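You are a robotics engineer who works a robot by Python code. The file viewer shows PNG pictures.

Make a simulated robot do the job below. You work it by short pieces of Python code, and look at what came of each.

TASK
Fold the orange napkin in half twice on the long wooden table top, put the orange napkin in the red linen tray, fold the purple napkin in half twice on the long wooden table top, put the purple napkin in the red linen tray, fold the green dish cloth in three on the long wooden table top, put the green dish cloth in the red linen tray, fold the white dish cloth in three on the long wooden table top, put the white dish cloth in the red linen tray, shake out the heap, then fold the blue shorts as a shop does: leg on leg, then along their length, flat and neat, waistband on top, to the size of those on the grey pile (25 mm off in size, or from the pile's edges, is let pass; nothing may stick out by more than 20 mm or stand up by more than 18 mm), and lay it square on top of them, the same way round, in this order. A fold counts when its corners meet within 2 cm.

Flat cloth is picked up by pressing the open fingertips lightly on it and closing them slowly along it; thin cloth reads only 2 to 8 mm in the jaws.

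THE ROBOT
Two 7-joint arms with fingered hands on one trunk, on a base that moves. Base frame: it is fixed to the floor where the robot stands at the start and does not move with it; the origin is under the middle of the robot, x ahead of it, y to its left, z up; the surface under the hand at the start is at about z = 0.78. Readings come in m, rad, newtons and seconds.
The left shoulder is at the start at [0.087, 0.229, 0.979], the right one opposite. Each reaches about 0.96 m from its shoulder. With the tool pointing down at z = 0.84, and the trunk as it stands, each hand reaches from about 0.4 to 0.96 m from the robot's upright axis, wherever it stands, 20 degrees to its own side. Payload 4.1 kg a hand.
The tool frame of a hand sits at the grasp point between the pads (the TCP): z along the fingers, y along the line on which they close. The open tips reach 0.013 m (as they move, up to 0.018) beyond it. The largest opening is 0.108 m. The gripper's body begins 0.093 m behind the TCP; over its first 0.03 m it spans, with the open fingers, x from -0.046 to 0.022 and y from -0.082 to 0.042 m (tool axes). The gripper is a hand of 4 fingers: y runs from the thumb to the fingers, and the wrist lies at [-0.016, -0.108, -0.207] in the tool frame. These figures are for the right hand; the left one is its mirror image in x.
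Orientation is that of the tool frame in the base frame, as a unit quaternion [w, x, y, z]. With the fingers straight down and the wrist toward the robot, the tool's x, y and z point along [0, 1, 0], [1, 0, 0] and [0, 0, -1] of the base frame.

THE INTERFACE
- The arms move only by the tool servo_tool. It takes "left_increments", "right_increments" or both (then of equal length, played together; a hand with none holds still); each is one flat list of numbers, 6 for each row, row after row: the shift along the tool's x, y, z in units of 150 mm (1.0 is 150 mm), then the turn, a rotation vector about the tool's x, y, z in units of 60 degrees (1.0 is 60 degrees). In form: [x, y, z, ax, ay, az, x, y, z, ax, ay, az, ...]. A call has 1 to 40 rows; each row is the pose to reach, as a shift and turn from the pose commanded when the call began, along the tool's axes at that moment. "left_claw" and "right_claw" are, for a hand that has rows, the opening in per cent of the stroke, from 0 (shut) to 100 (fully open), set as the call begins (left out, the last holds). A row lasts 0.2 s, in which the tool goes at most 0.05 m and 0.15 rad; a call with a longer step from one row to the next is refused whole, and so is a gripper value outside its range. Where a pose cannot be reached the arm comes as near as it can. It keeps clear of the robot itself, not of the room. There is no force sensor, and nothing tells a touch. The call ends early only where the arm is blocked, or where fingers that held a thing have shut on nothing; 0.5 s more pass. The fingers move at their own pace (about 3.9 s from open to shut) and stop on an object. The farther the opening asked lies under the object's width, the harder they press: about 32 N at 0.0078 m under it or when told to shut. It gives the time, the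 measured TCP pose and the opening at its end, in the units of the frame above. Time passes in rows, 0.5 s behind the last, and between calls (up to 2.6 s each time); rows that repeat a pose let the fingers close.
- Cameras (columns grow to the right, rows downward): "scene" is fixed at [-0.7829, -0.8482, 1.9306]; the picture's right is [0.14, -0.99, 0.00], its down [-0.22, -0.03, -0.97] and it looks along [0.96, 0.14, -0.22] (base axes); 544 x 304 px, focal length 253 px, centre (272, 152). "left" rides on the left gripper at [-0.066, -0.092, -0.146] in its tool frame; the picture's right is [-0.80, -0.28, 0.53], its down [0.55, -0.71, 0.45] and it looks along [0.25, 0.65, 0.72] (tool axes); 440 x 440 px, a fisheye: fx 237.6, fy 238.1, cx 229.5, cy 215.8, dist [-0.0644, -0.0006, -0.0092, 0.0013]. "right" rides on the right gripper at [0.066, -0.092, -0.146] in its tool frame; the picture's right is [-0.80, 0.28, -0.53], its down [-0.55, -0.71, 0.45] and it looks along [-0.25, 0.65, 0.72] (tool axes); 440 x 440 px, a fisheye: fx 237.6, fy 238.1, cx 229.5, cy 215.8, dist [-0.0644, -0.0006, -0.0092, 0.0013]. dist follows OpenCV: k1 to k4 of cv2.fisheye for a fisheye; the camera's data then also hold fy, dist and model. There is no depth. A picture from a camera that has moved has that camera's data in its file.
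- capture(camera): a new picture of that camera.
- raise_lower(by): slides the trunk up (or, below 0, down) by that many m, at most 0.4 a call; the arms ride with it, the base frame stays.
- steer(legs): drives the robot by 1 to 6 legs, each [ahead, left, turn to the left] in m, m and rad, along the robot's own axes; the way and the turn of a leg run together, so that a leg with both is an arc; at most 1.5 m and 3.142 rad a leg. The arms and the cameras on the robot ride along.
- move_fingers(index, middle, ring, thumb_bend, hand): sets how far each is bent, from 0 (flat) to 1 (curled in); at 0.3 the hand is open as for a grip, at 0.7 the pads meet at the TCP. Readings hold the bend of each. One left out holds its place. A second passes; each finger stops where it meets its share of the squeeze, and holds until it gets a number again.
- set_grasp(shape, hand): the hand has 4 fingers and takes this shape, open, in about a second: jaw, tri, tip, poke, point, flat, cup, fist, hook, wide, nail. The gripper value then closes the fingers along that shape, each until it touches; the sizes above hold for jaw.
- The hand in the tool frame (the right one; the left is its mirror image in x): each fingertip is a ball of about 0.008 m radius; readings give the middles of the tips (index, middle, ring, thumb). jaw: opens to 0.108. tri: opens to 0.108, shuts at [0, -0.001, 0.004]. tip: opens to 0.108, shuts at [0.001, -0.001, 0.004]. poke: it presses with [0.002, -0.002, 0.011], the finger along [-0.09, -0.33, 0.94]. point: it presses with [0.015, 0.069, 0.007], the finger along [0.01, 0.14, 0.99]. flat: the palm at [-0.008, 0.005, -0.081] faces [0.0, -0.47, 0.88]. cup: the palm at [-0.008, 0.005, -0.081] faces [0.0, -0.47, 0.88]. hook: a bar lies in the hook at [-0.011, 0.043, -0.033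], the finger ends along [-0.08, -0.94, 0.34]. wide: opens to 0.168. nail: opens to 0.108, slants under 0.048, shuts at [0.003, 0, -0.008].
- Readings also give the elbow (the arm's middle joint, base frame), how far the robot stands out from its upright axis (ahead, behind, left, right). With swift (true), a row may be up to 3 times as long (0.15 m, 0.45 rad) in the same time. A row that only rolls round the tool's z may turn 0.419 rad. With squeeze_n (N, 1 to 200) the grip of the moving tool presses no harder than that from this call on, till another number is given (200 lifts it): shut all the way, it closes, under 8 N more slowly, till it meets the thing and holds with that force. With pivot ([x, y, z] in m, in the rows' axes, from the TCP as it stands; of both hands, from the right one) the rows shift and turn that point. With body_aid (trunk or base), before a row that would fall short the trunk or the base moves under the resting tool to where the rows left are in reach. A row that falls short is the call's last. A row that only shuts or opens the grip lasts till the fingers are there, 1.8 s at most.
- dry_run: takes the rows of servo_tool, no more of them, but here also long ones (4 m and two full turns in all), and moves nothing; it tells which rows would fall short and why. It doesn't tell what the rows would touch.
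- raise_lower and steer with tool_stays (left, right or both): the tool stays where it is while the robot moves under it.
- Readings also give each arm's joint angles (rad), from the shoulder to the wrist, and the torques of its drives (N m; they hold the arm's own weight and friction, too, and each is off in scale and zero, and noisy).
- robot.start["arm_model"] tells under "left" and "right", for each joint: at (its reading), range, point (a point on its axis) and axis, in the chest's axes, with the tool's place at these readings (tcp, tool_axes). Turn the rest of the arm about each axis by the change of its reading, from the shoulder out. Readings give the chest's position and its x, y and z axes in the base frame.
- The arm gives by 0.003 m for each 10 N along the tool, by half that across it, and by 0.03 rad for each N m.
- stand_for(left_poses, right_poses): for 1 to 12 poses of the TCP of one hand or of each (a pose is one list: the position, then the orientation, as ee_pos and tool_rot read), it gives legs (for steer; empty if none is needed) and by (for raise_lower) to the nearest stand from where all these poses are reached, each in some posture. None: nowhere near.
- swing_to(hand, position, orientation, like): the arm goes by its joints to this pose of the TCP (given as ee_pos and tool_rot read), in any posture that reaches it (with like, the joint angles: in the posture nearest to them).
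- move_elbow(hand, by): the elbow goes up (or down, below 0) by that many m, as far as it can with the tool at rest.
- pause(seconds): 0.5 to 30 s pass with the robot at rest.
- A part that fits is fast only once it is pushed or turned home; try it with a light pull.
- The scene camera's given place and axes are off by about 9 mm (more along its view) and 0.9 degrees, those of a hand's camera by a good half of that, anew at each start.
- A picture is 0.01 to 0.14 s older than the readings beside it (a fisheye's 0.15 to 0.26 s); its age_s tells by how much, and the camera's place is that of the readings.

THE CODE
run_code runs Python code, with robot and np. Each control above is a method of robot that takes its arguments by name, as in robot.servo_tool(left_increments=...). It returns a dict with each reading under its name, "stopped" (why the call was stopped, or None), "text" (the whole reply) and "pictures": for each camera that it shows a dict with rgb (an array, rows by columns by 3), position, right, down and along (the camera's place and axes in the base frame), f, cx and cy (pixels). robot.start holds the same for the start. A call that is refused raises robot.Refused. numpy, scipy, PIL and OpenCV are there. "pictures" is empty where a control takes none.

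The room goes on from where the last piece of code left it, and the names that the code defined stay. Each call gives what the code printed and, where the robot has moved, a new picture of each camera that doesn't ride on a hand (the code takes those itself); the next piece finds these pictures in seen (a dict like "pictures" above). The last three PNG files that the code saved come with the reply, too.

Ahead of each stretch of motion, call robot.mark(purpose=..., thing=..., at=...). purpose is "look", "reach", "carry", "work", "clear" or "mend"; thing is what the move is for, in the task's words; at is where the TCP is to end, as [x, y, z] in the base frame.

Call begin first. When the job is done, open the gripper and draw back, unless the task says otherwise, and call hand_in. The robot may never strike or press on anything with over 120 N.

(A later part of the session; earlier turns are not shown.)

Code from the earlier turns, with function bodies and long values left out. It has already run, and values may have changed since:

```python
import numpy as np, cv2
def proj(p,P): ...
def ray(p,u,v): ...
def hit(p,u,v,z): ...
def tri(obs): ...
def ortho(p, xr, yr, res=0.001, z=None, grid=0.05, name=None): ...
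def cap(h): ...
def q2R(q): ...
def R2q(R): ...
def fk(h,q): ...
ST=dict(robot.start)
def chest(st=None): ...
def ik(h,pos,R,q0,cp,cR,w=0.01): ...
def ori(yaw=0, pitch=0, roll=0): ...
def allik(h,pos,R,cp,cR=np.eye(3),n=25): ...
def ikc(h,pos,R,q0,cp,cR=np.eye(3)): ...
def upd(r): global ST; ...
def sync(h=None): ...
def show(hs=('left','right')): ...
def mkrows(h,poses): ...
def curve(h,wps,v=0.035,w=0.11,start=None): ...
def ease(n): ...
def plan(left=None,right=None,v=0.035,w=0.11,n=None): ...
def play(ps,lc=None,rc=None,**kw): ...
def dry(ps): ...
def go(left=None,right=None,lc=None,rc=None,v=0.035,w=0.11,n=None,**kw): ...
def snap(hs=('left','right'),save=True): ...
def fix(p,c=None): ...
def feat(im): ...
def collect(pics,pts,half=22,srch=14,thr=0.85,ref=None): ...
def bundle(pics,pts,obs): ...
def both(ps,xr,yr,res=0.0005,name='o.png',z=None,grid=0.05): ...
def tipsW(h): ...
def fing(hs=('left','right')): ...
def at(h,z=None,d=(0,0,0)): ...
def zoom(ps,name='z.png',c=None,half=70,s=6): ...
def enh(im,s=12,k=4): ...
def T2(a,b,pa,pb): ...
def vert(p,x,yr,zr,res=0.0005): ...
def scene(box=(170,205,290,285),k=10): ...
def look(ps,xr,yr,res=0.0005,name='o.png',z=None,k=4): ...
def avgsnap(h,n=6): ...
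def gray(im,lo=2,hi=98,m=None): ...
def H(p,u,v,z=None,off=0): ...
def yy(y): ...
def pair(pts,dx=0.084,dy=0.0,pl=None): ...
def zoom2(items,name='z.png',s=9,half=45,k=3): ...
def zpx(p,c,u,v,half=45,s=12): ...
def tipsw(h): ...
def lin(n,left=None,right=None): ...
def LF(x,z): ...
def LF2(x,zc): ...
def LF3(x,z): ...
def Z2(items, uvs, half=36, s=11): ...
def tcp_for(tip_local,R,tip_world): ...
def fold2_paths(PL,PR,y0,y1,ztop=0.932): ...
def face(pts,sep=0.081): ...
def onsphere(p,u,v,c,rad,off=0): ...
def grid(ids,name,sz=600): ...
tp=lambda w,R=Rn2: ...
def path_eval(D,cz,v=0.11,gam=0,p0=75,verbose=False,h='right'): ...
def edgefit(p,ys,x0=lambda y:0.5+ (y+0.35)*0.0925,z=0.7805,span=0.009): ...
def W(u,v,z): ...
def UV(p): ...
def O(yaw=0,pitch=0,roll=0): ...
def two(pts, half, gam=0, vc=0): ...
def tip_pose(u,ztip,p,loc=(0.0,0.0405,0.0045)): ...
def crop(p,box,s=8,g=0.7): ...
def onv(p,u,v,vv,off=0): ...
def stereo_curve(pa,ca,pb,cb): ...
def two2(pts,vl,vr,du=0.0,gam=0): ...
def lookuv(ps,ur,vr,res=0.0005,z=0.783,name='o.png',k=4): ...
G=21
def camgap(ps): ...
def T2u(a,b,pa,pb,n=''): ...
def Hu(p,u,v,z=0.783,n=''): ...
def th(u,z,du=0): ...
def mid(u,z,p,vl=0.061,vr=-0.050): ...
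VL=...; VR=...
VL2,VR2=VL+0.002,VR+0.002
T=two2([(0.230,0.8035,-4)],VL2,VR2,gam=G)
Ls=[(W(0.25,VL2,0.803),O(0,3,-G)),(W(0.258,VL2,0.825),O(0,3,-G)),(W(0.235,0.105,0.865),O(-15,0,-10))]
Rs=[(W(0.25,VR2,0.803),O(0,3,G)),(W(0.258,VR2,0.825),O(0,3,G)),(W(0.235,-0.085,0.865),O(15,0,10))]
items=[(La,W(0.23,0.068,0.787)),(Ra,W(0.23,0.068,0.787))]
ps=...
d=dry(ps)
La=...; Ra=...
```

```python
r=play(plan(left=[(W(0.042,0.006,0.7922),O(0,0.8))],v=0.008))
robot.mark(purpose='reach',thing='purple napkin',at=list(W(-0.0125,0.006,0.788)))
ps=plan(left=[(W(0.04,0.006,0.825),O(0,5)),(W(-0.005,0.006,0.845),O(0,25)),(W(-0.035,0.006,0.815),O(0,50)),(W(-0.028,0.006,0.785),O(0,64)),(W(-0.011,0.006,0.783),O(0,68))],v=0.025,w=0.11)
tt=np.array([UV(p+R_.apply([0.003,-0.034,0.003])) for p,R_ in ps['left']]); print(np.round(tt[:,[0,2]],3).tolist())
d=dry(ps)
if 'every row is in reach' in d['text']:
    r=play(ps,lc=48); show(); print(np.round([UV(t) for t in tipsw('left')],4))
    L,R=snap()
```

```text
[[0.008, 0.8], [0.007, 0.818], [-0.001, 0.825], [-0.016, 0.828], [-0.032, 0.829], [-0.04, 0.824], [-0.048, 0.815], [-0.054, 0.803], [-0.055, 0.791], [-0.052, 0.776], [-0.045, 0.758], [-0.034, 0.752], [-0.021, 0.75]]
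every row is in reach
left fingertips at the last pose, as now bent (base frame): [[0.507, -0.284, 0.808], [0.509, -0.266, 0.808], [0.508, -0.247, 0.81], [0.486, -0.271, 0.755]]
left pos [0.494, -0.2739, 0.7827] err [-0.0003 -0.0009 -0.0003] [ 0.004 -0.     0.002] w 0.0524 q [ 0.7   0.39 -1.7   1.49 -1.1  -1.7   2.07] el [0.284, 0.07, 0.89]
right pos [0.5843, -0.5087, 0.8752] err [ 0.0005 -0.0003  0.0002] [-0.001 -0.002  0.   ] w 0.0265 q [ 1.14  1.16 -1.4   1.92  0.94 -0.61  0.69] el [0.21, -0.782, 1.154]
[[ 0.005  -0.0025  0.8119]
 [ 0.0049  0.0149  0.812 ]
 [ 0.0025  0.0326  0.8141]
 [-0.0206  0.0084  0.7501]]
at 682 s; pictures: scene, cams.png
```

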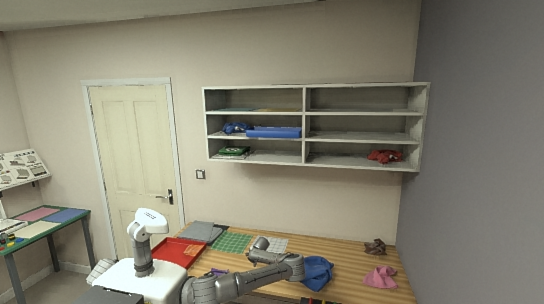

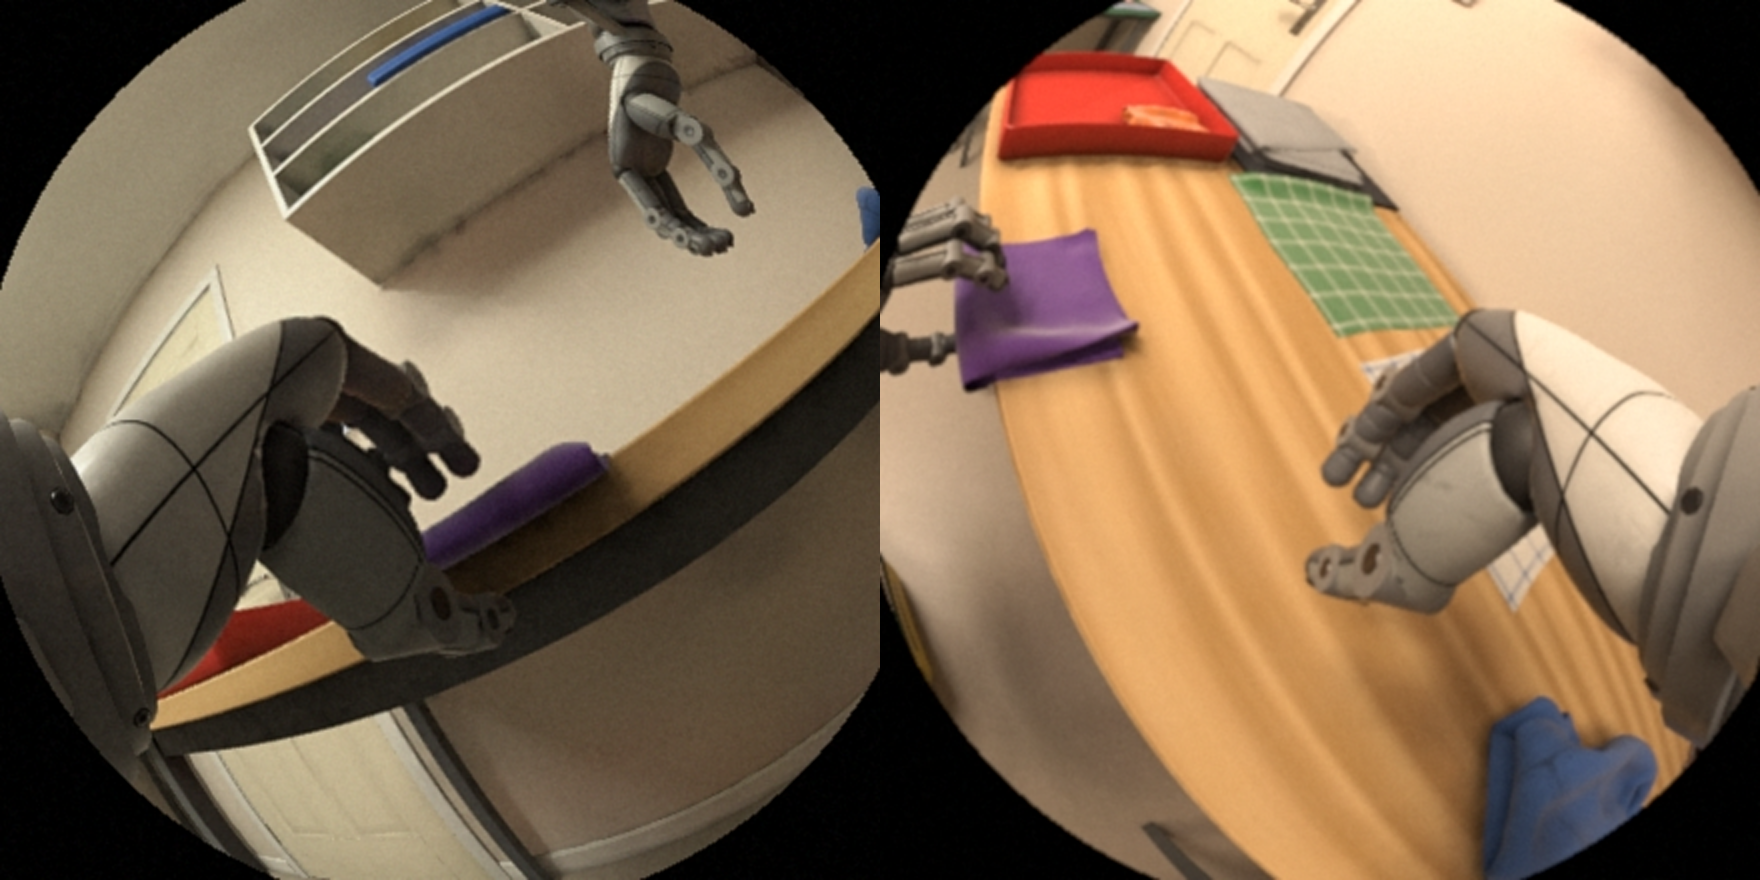

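```python
ps=lin(3,left=(W(-0.012,0.006,0.788),O(0,68))); ps['left']+=[ps['left'][-1]]*7
r=play(ps,lc=0,squeeze_n=20); show(('left',)); fing(('left',))
L,R=snap(save=False)
if ST['left_bend'][3]>0.62:
    robot.mark(purpose='carry',thing='purple napkin',at=[0.78,0.12,0.805])
    ps=plan(left=[(W(-0.006,0.006,0.803),O(0,60)),(W(0.04,0.008,0.86),O(-3,35)),(W(0.085,0.015,0.925),O(-12,12)),(W(0.11,0.05,0.965),O(-25,3))],v=0.025,w=0.10)
    d=dry(ps)
    r=play(ps); show(); fing(('left',))
L,R=snap(); grid([-4,-3,-2,-1],'g.png')
```

```text
left pos [0.4926, -0.2732, 0.7883] err [-0.0007 -0.0003  0.0003] [ 0.004 -0.     0.002] w 0.0 q [ 0.7   0.4  -1.7   1.51 -1.1  -1.7   2.06] el [0.285, 0.073, 0.892]
left w 0.0 bend [0.69, 0.7, 0.71, 0.7] tips [[-0.0091, 0.0028, 0.0049], [0.0103, 0.004, 0.0051], [0.0263, 0.0014, 0.0001], [0.0004, -0.013, 0.0045]] tq [15.38, 0.89, 5.16, 5.87, -0.45, -0.23, 0.28]
every row is in reach
left fingertips at the last pose, as now bent (base frame): [[0.615, -0.25, 0.961], [0.627, -0.234, 0.96], [0.632, -0.218, 0.965], [0.608, -0.235, 0.961]]
left pos [0.6185, -0.2407, 0.9651] err [-0.0004 -0.0002  0.0001] [ 0.004 -0.    -0.   ] w 0.0 q [ 1.21  0.79 -1.13  1.92  0.85 -1.21  1.  ] el [0.388, 0.147, 1.121]
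right pos [0.5844, -0.5086, 0.8752] err [ 0.0006 -0.0002  0.0002] [-0.001 -0.002  0.   ] w 0.0265 q [ 1.14  1.16 -1.4   1.92  0.94 -0.61  0.69] el [0.21, -0.782, 1.154]
left w 0.0 bend [0.69, 0.71, 0.72, 0.7] tips [[-0.0087, 0.0035, 0.0053], [0.0115, 0.0031, 0.0046], [0.0263, 0.0014, 0.0001], [-0.0014, -0.0106, 0.0037]] tq [24.24, 6.42, 9.93, 2.45, -1.65, 0.44, 0.11]
at 689 s; pictures: scene, cams.png, g.png
```

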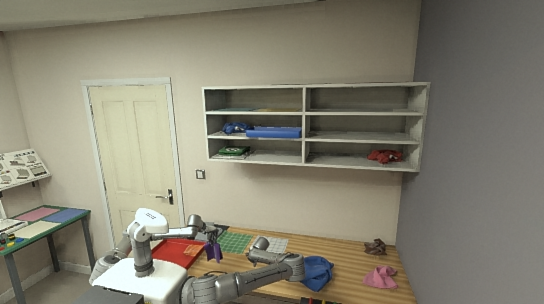

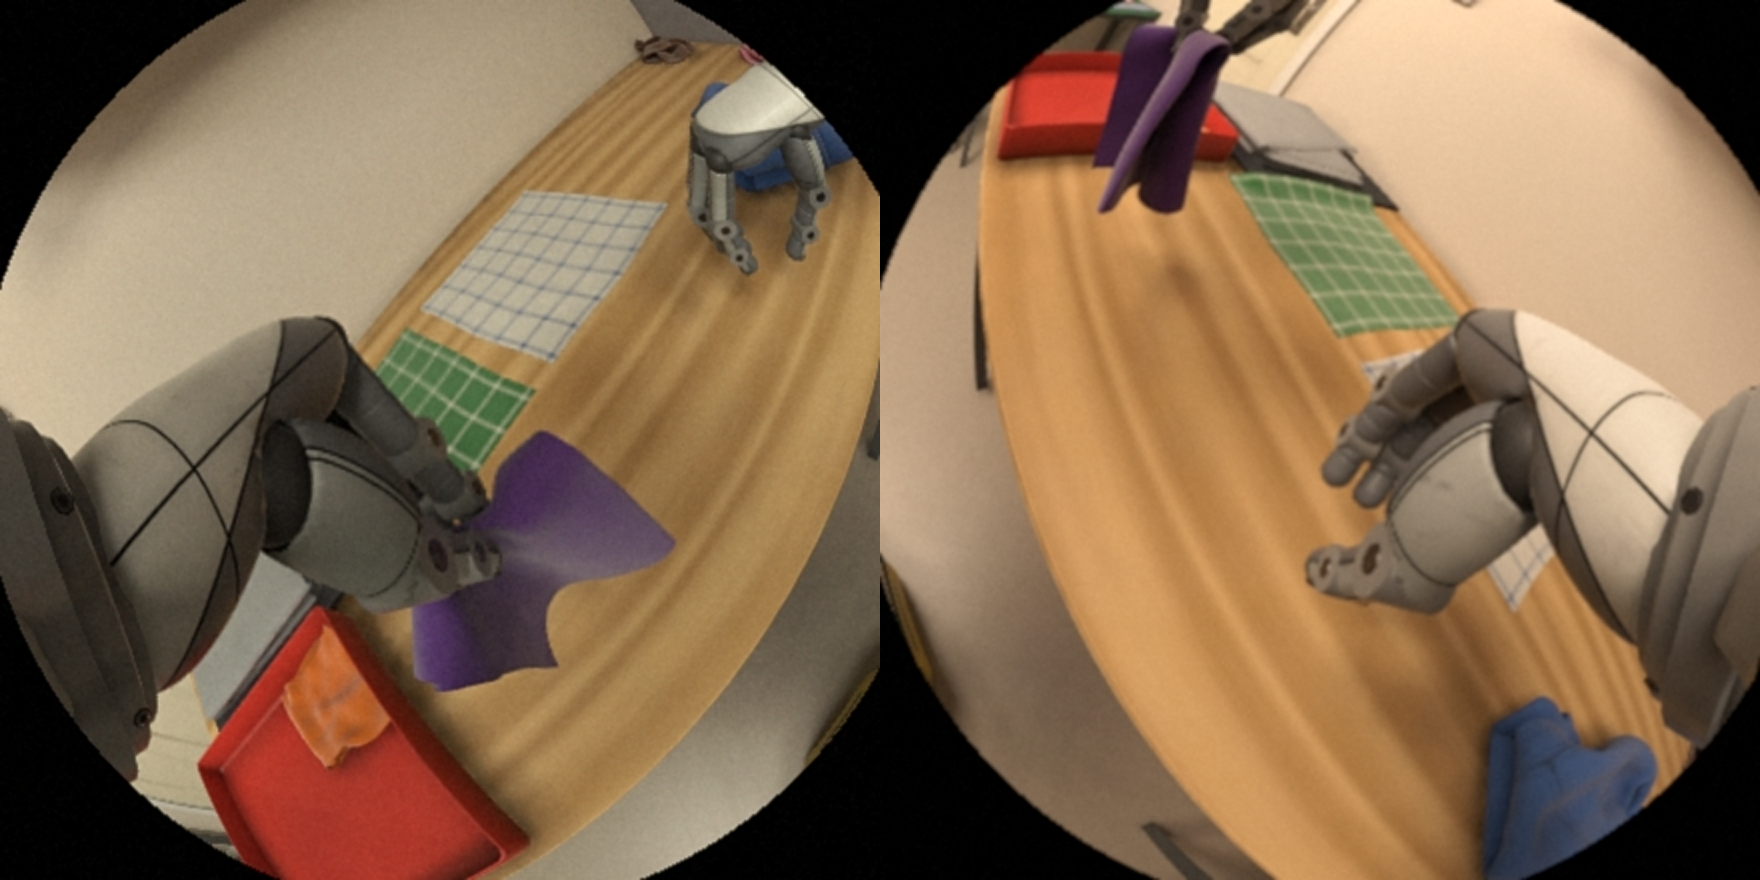

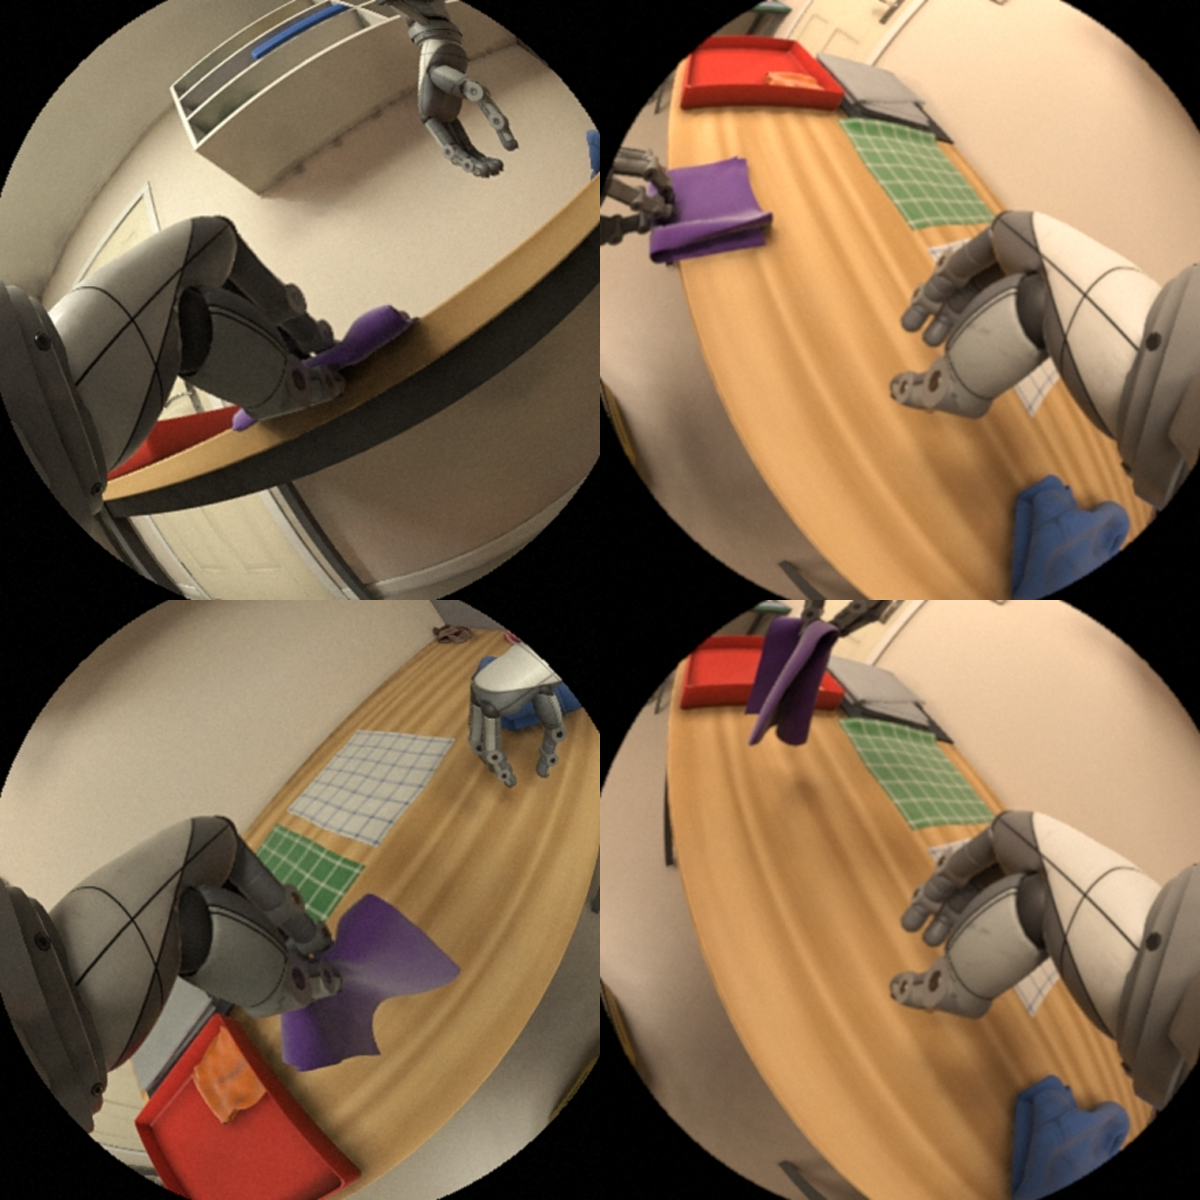

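```python
r=upd(robot.steer(legs=[[0.105,0.08,0.0]])); sync(); print(ST['robot x, y, heading'],ST['chest position'])
ps=plan(left=[([0.745,0.0,0.975],ori(-60,0)),([0.772,0.165,0.965],ori(-92,-4)),([0.773,0.188,0.925],ori(-96,-10))],right=[([0.73,-0.25,0.89],ori(45,8)),([0.76,-0.12,0.89],ori(55,10))],v=0.03,w=0.09); print(camgap(ps))
d=dry(ps)
if 'every row is in reach' in d['text']:
    r=play(ps); show(); fing(('left',))
    L,R=snap()
```

```text
[0.0364, -0.1561, -0.102] [0.0447, -0.1576, 1.1664]
0.28157609418133955
every row is in reach
left fingertips at the last pose, as now bent (base frame): [[0.765, 0.186, 0.919], [0.784, 0.185, 0.919], [0.8, 0.184, 0.924], [0.773, 0.2, 0.923]]
right fingertips at the last pose, as now bent (base frame): [[0.766, -0.098, 0.889], [0.78, -0.108, 0.889], [0.795, -0.118, 0.892], [0.749, -0.138, 0.883]]
left pos [0.7739, 0.188, 0.9246] err [ 0.0009  0.     -0.0004] [-0.004  0.001 -0.002] w 0.0 q [ 1.16  1.08 -0.96  1.18  1.92 -1.5  -1.26] el [0.452, 0.309, 1.157]
right pos [0.7599, -0.1205, 0.8892] err [-0.0001 -0.0005 -0.0008] [-0.005 -0.     0.001] w 0.0265 q [ 1.38  0.53 -1.45  1.52  1.18 -0.56  0.39] el [0.472, -0.509, 1.135]
left w 0.0 bend [0.69, 0.71, 0.72, 0.7] tips [[-0.0087, 0.0035, 0.0053], [0.0115, 0.0031, 0.0046], [0.0263, 0.0014, 0.0001], [-0.0014, -0.0106, 0.0037]] tq [24.33, 10.6, 8.41, 1.41, -0.26, 0.15, 0.07]
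at 696 s; pictures: scene, cams.png
```

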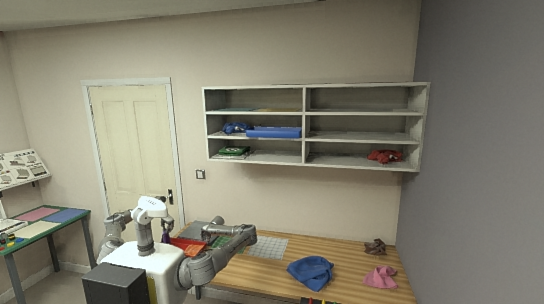

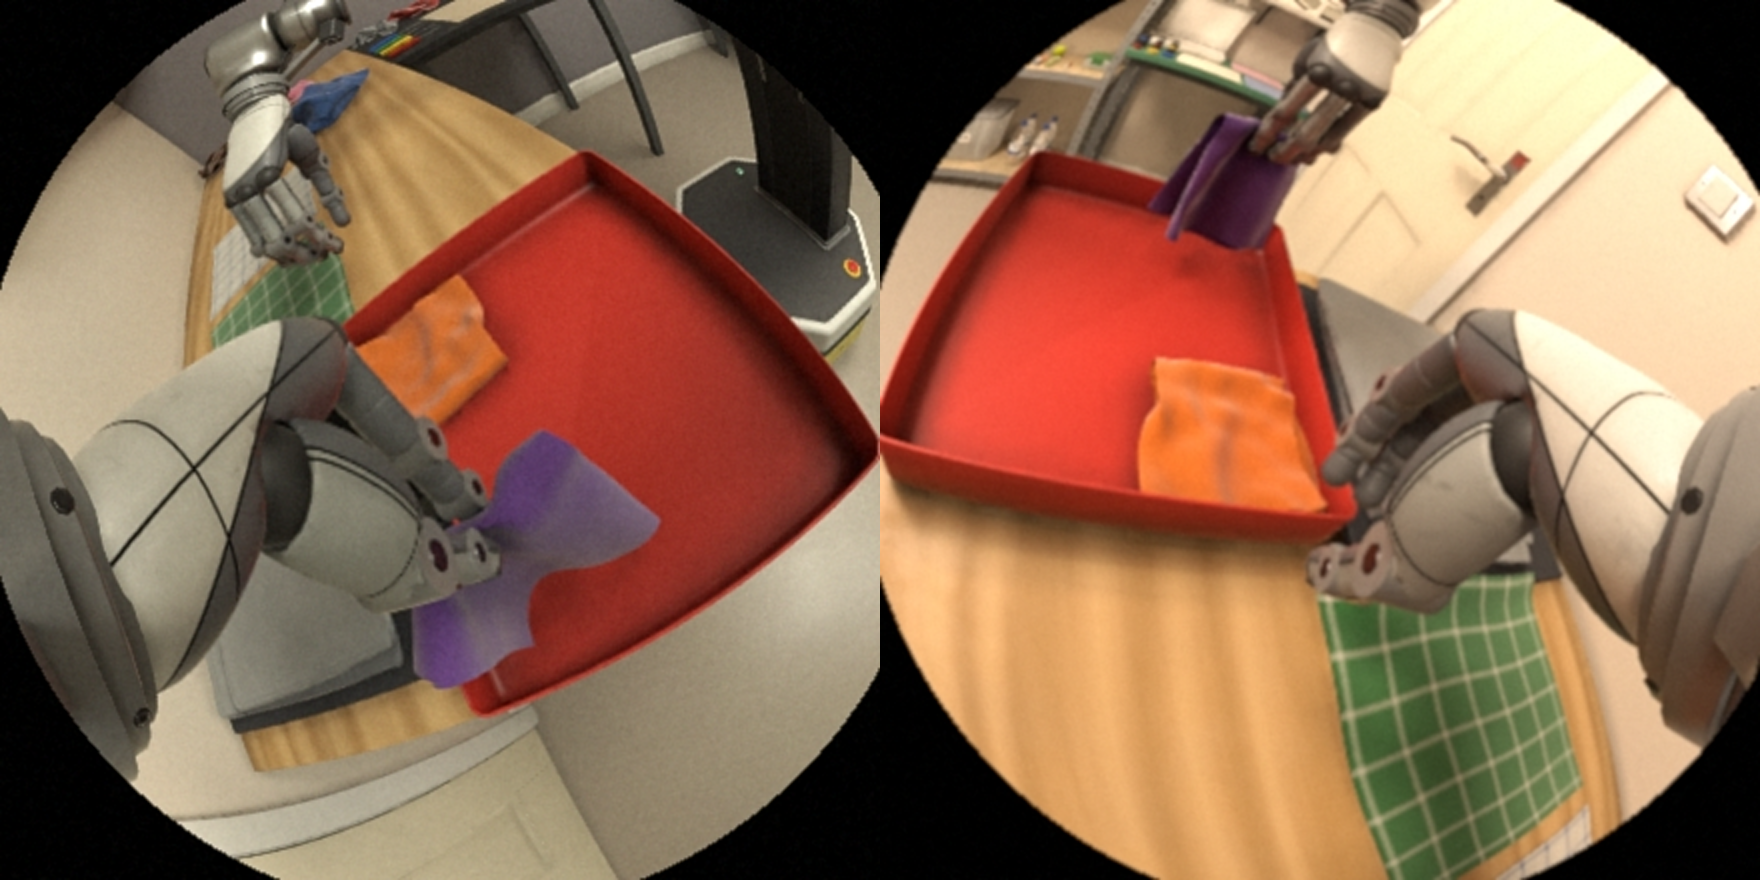

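```python
La=avgsnap('left',4); Ra=avgsnap('right',6)
T2(La,Ra,(661,521),(1148,208)); T2(La,Ra,(541,430),(1225,113)); 
for z in (0.81,0.82): H(Ra,1172,240,z,880); H(Ra,1240,249,z,880); H(La,534,647,z)
T2(La,Ra,(503,694),(1262,250))
zoom2([(Ra,[0.765,0.19,0.86])],half=48,s=10,k=5)
```

```text
[0.712 0.214 0.816] 0.0008
[0.726 0.181 0.936] 0.001
[0.7395 0.177  0.81  ]
[0.8131 0.1955 0.81  ]
[0.8157 0.2303 0.81  ]
[0.7346 0.1601 0.82  ]
[0.8047 0.1776 0.82  ]
[0.8121 0.2313 0.82  ]
[0.861 0.246 0.789] 0.0006
at 697 s; pictures: z.png
```

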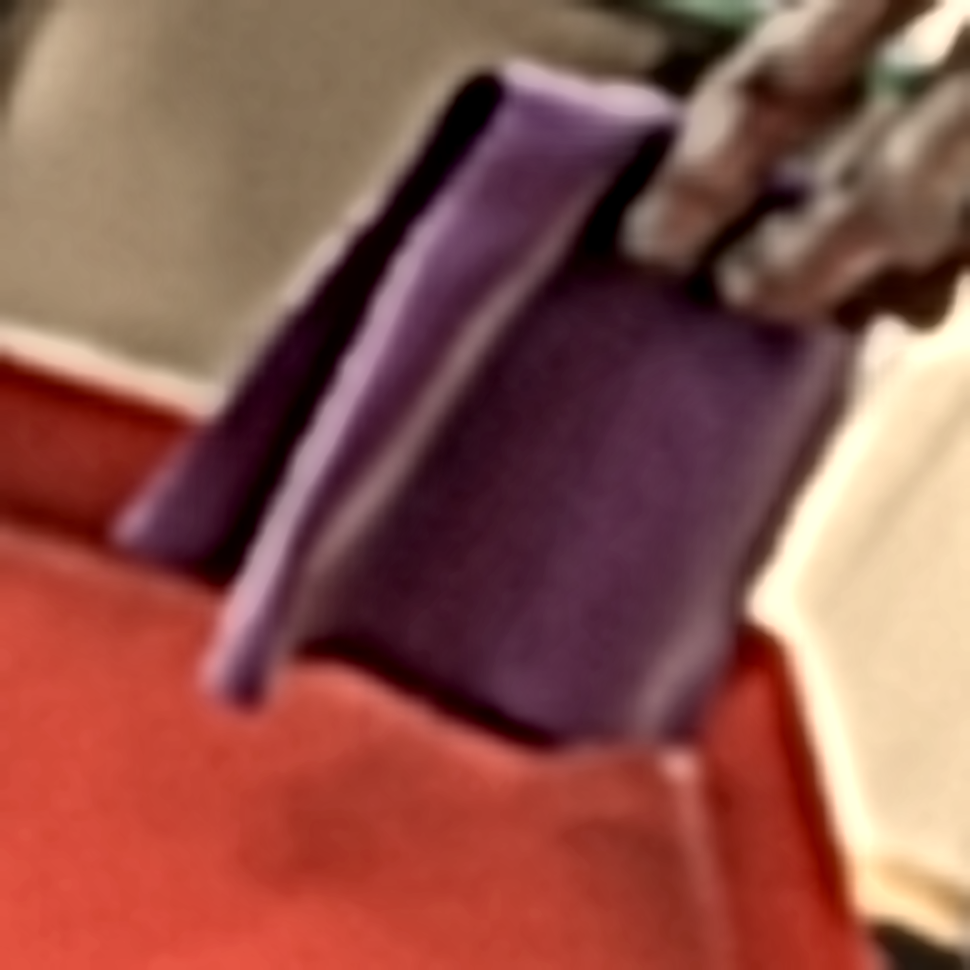

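```python
ps=plan(left=[([0.774,0.198,0.908],ori(-96,-17)),([0.773,0.190,0.895],ori(-96,-20)),([0.770,0.162,0.885],ori(-96,-22)),([0.767,0.135,0.860],ori(-96,-23))],v=0.012,w=0.06)
d=dry(ps)
if 'every row is in reach' in d['text']:
    r=play(ps); show(('left',))
    L,R=snap(); Ra=avgsnap('right',4); zoom2([(Ra,[0.765,0.17,0.82])],half=48,s=10,k=5)
```

```text
every row is in reach
left fingertips at the last pose, as now bent (base frame): [[0.759, 0.134, 0.854], [0.778, 0.133, 0.854], [0.794, 0.131, 0.859], [0.767, 0.147, 0.86]]
left pos [0.7671, 0.135, 0.8594] err [ 0.0001  0.     -0.0006] [-0.004 -0.001 -0.002] w 0.0 q [ 1.13  1.   -1.08  1.38  1.66 -1.38 -1.01] el [0.465, 0.288, 1.129]
at 700 s; pictures: scene, cams.png, z.png
```

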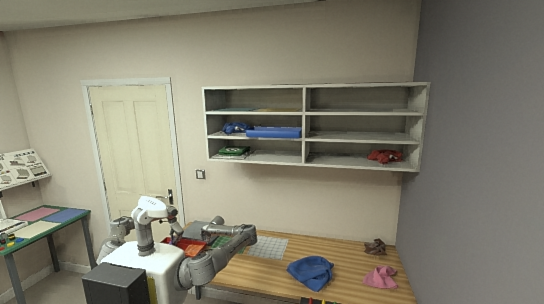

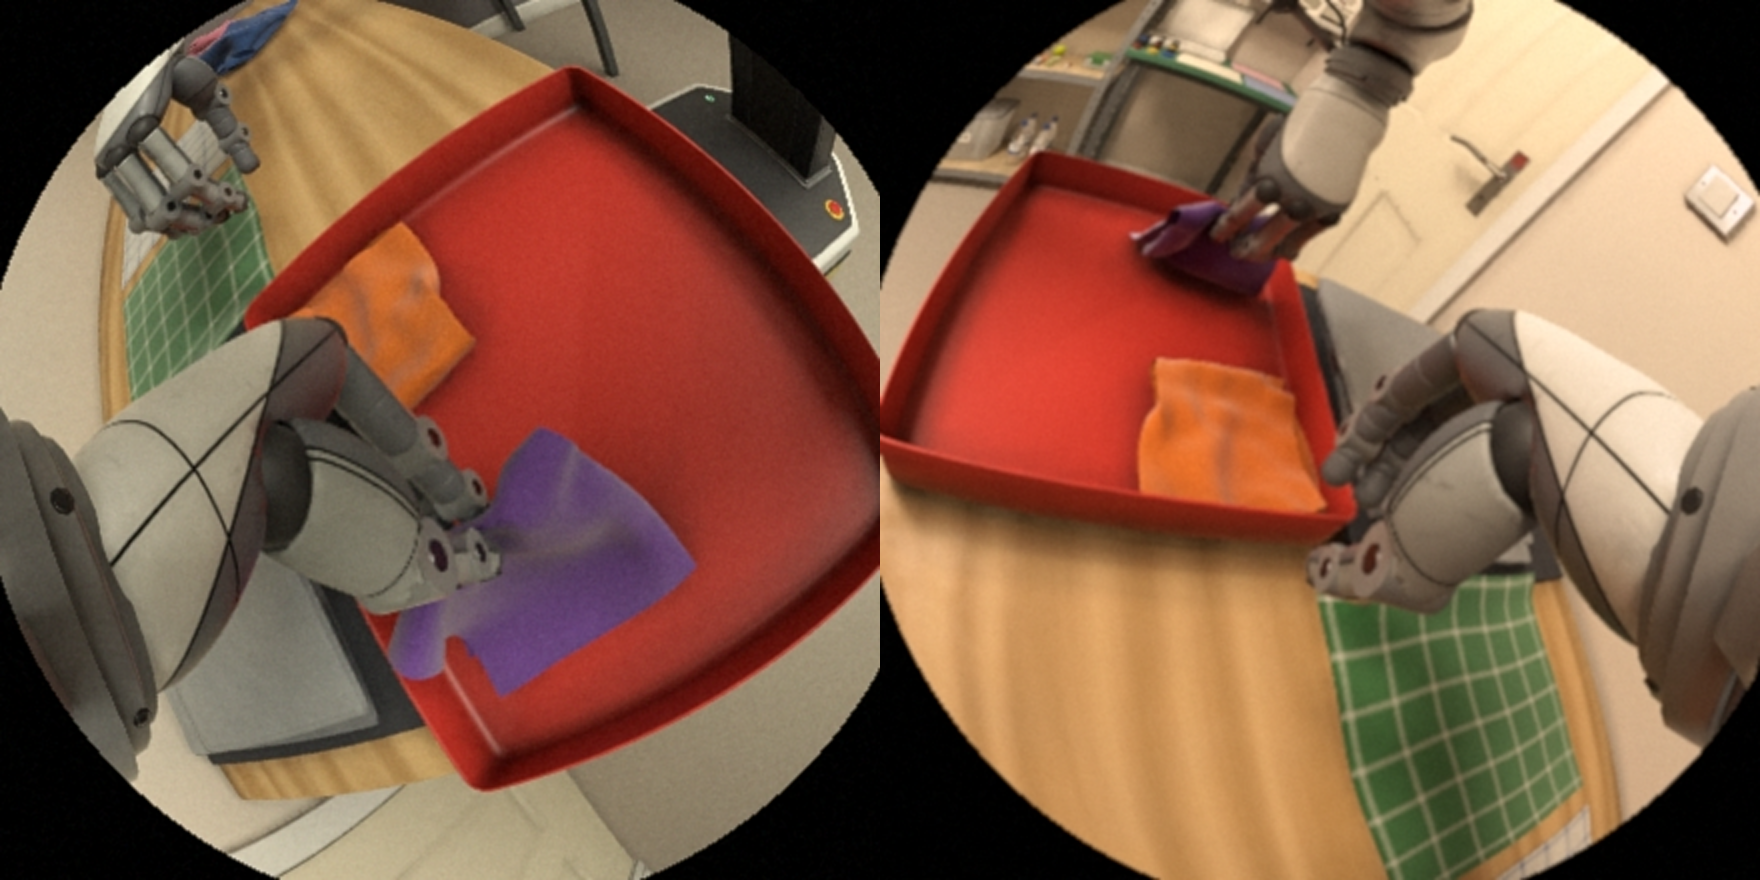

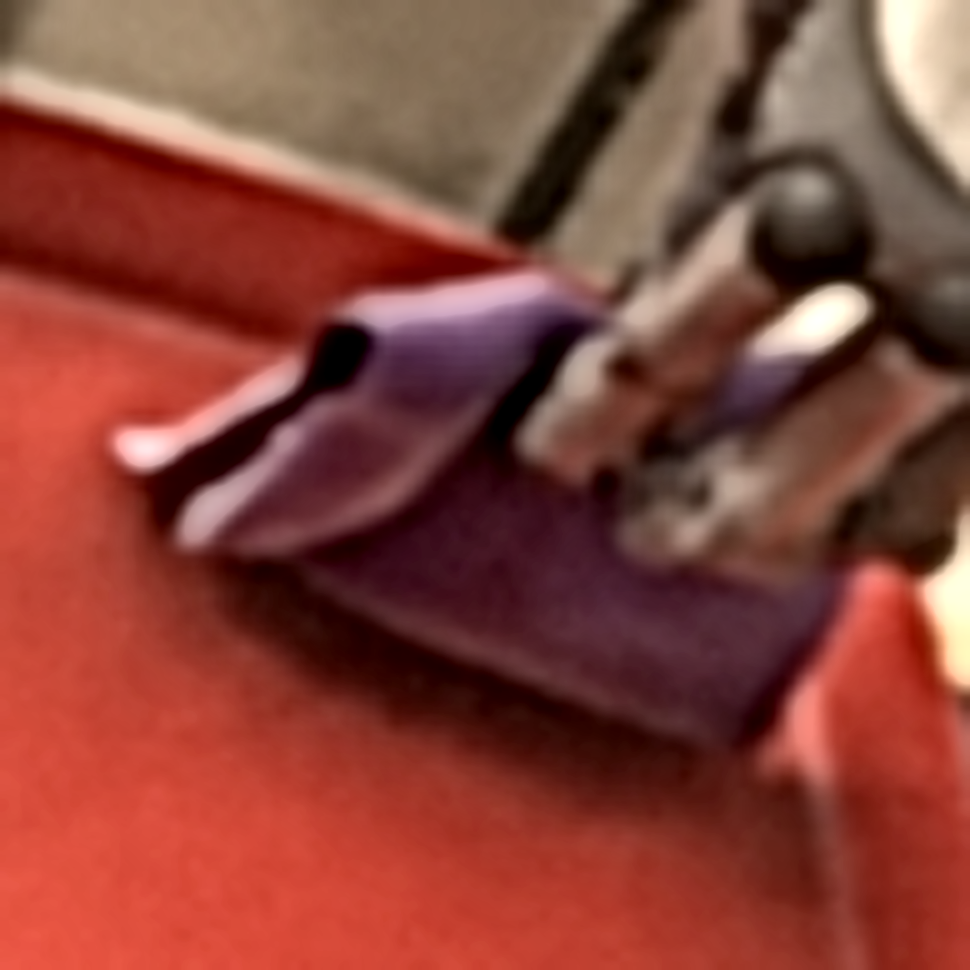

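```python
ps=plan(left=[([0.764,0.113,0.826],ori(-96,-25)),([0.763,0.102,0.807],ori(-96,-25))],v=0.012,w=0.06)
r=play(ps); show(('left',))
robot.mark(purpose='clear',thing='purple napkin',at=[0.79,0.15,0.88])
r=play(lin(5,left=([0.762,0.090,0.8095],ori(-96,-5))),lc=27)
ps=plan(left=[([0.760,0.074,0.811],ori(-96,3)),([0.760,0.070,0.835],ori(-96,3)),([0.80,0.12,0.885],ori(-70,-3))],v=0.018,w=0.08)
r=play(ps); show()
L,R=snap(); La=avgsnap('left',4); Ra=avgsnap('right',4)
look([La,Ra],(0.66,0.90),(0.03,0.27),res=0.0004,z=0.795)
```

```text
left pos [0.7632, 0.1023, 0.8069] err [ 0.0002  0.0003 -0.0001] [-0.    -0.003 -0.001] w 0.0 q [ 1.1   0.92 -1.15  1.38  1.57 -1.31 -0.94] el [0.474, 0.267, 1.104]
left pos [0.8005, 0.1201, 0.8849] err [ 0.0005  0.0001 -0.0001] [-0.002  0.005 -0.005] w 0.0306 q [ 1.07  1.05 -0.96  1.31  1.83 -1.13 -0.77] el [0.448, 0.309, 1.128]
right pos [0.7601, -0.1203, 0.8892] err [ 0.0001 -0.0003 -0.0008] [-0.005 -0.     0.001] w 0.0265 q [ 1.38  0.53 -1.45  1.52  1.18 -0.56  0.39] el [0.472, -0.509, 1.135]
at 706 s; pictures: scene, cams.png, o.png
```

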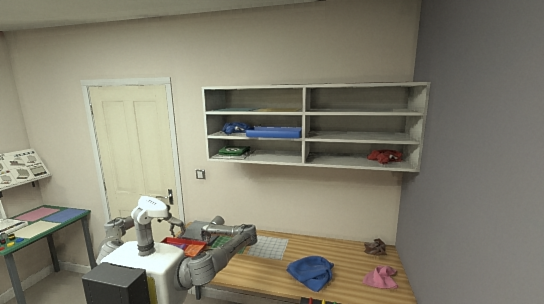

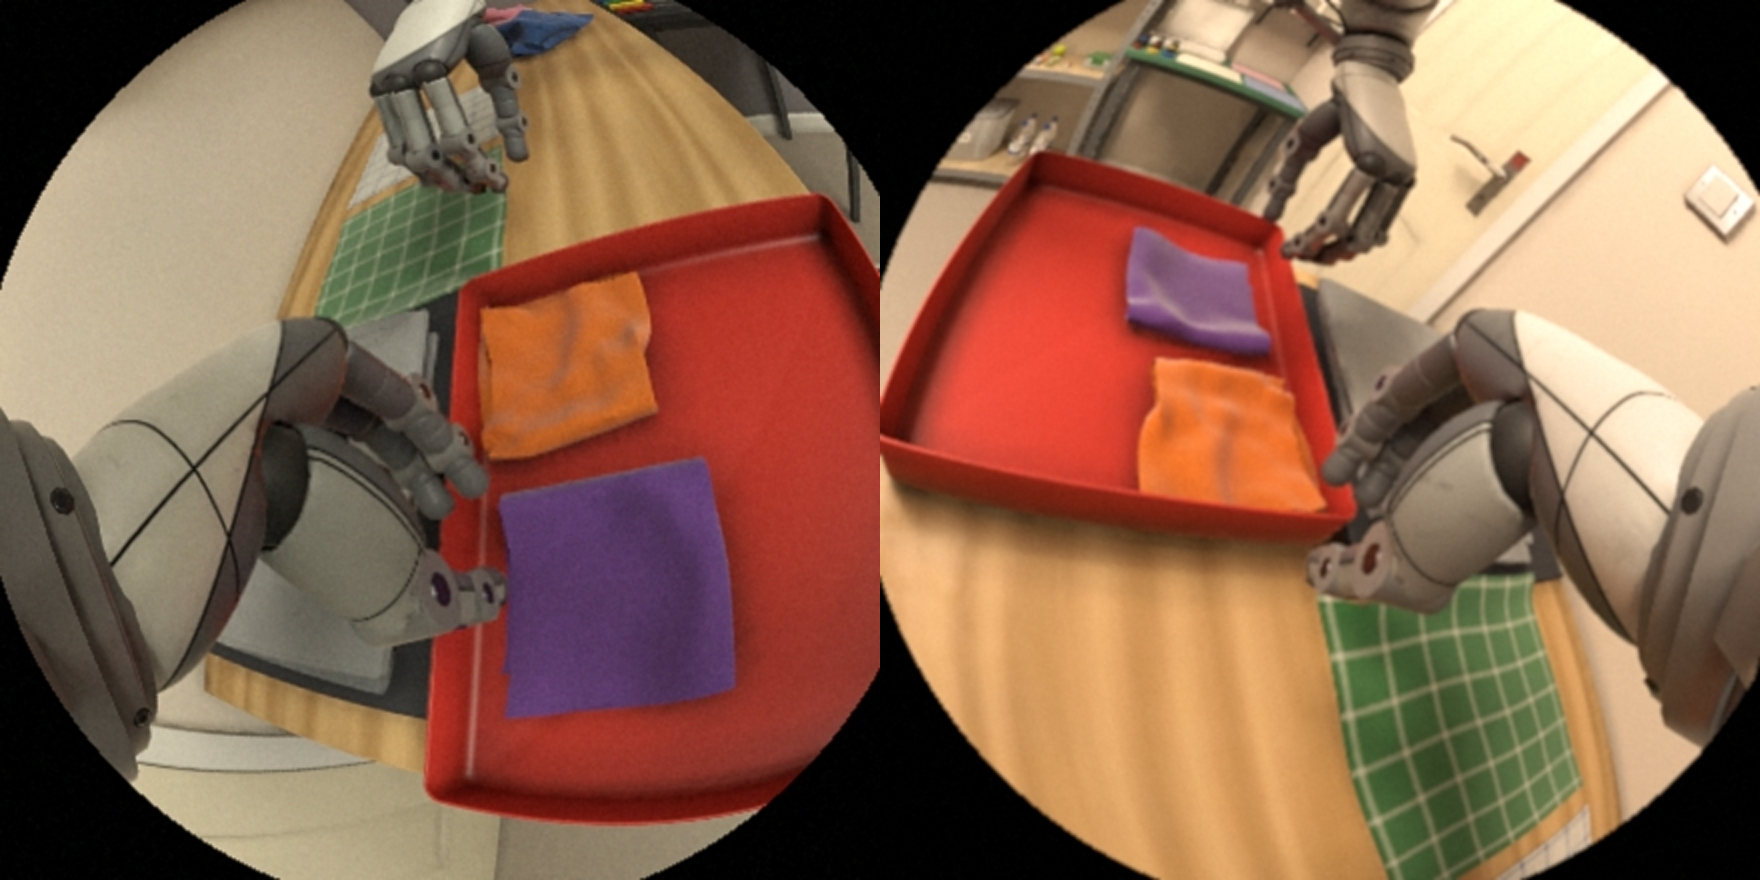

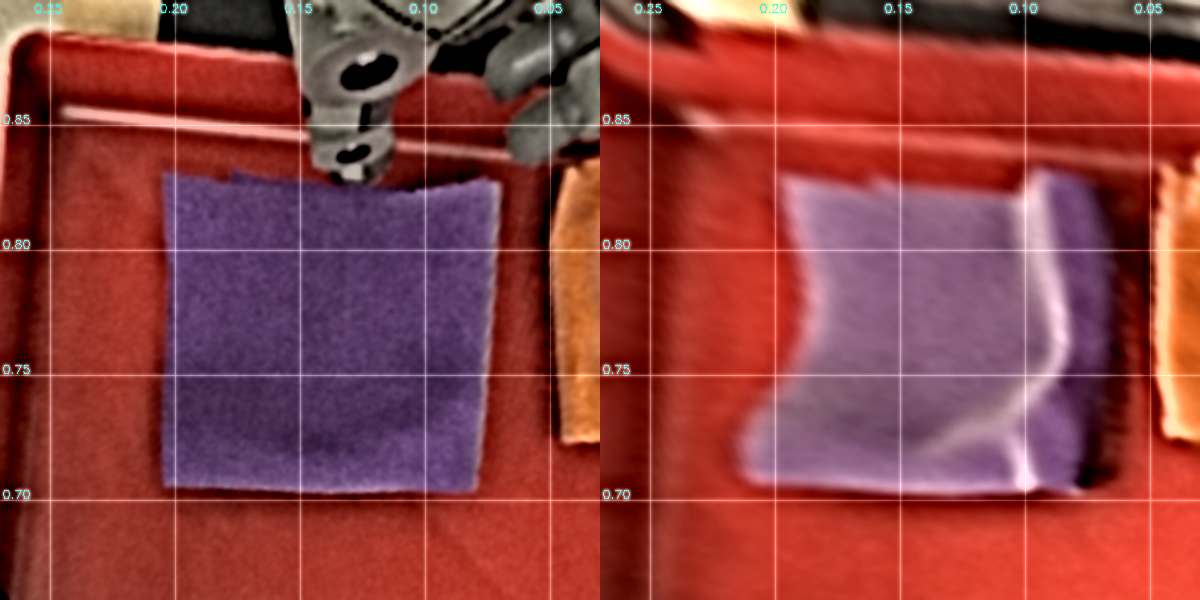

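```python
robot.mark(purpose='mend',thing='purple napkin',at=[0.766,0.18,0.815])
loc=[0.0,0.040,0.004]
def fp(x,y,z,p,yaw=-93): R_=ori(yaw,p); return (tcp_for(loc,R_,[x,y,z]),R_)
ps=plan(left=[fp(0.765,0.060,0.85,-8,-86),fp(0.757,0.058,0.82,-10),fp(0.757,0.058,0.7942,-11)],v=0.018,w=0.08)
d=dry(ps)
if 'every row is in reach' in d['text']:
    r=play(ps,lc=60); show(('left',)); print(tipsw('left'))
    ps=plan(left=[fp(0.759,0.08,0.7940,-22,-94),fp(0.764,0.120,0.7940,-28,-96)],v=0.008,w=0.06)
    r=play(ps); show(('left',)); print(tipsw('left'))
    L,R=snap(); La=avgsnap('left',4); Ra=avgsnap('right',4)
    look([La,Ra],(0.66,0.90),(0.03,0.29),res=0.0004,z=0.792)
```

```text
every row is in reach
left fingertips at the last pose, as now bent (base frame): [[0.749, 0.076, 0.797], [0.768, 0.074, 0.797], [0.786, 0.073, 0.801], [0.762, 0.121, 0.807]]
left pos [0.7589, 0.0966, 0.8055] err [-0.0001  0.0002 -0.0003] [-0.004  0.001  0.002] w 0.0629 q [ 1.02  0.95 -1.02  1.33  1.76 -1.24 -1.06] el [0.458, 0.286, 1.092]
[[0.7486 0.0588 0.7939]
 [0.7671 0.0578 0.7942]
 [0.7846 0.0557 0.7978]
 [0.765  0.1363 0.8099]]
left pos [0.7675, 0.1534, 0.8158] err [ 0.      0.0001 -0.0005] [-0.001 -0.001 -0.005] w 0.0629 q [ 1.1   0.97 -1.16  1.35  1.57 -1.33 -1.02] el [0.466, 0.282, 1.115]
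[[0.7556 0.1213 0.7934]
 [0.7739 0.1192 0.7937]
 [0.7912 0.115  0.7969]
 [0.7756 0.1897 0.8318]]
at 711 s; pictures: scene, cams.png, o.png
```

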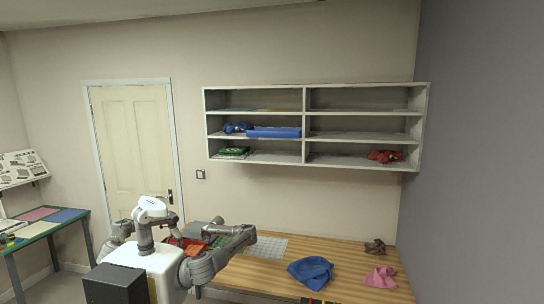

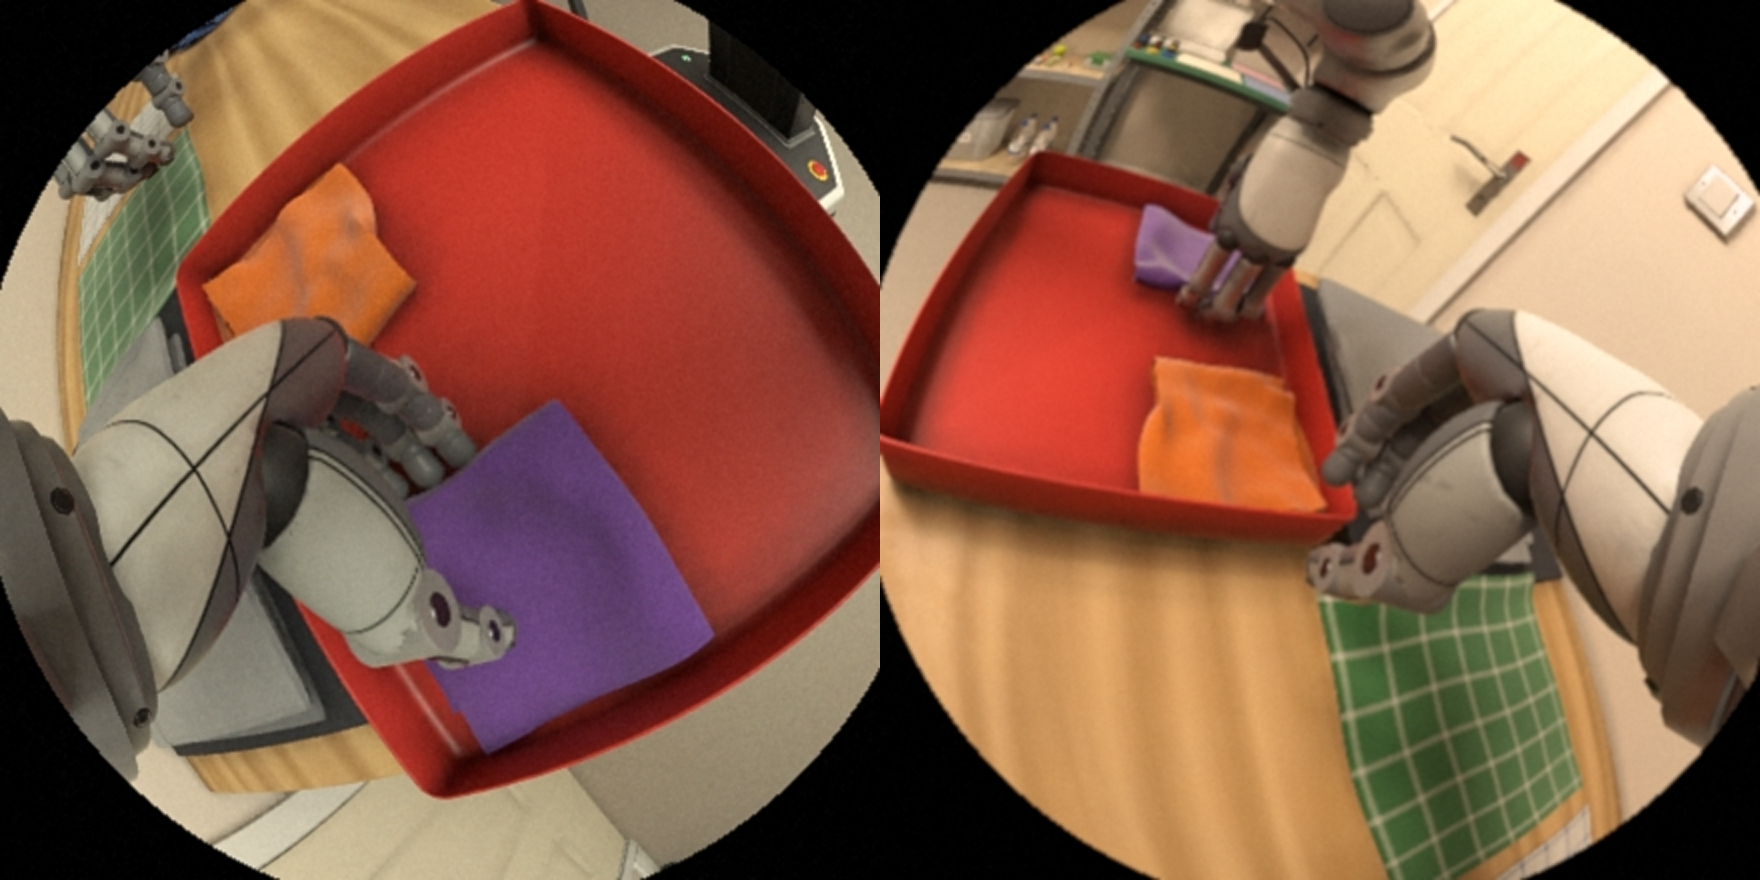

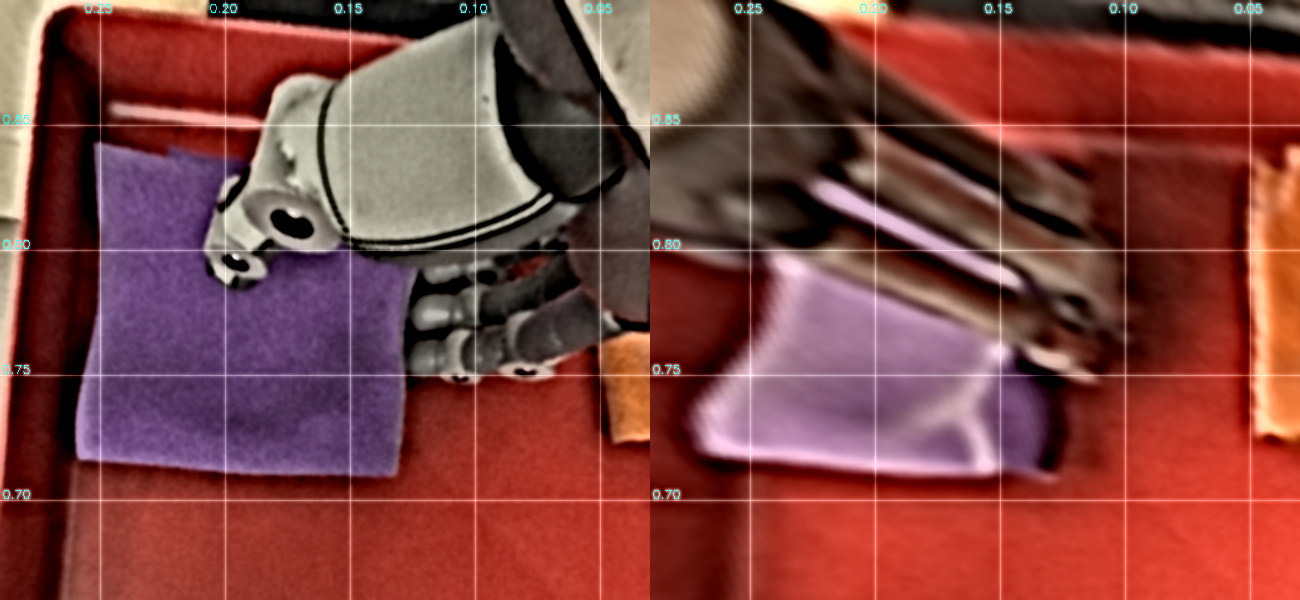

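```python
ps=plan(left=[fp(0.7665,0.146,0.7940,-30,-96)],v=0.006,w=0.06)
r=play(ps); show(('left',)); print(tipsw('left'))
L,R=snap(); La=avgsnap('left',4); Ra=avgsnap('right',4)
look([La,Ra],(0.66,0.90),(0.03,0.29),res=0.0004,z=0.792)
```

```text
left pos [0.7703, 0.1787, 0.8172] err [ 0.0004  0.0002 -0.0003] [-0.001  0.004 -0.002] w 0.0629 q [ 1.1   0.98 -1.17  1.32  1.56 -1.35 -1.05] el [0.464, 0.285, 1.117]
[[0.7584 0.1474 0.7937]
 [0.7768 0.1453 0.7939]
 [0.7941 0.1411 0.7969]
 [0.7783 0.2144 0.8344]]
at 713 s; pictures: scene, cams.png, o.png
```

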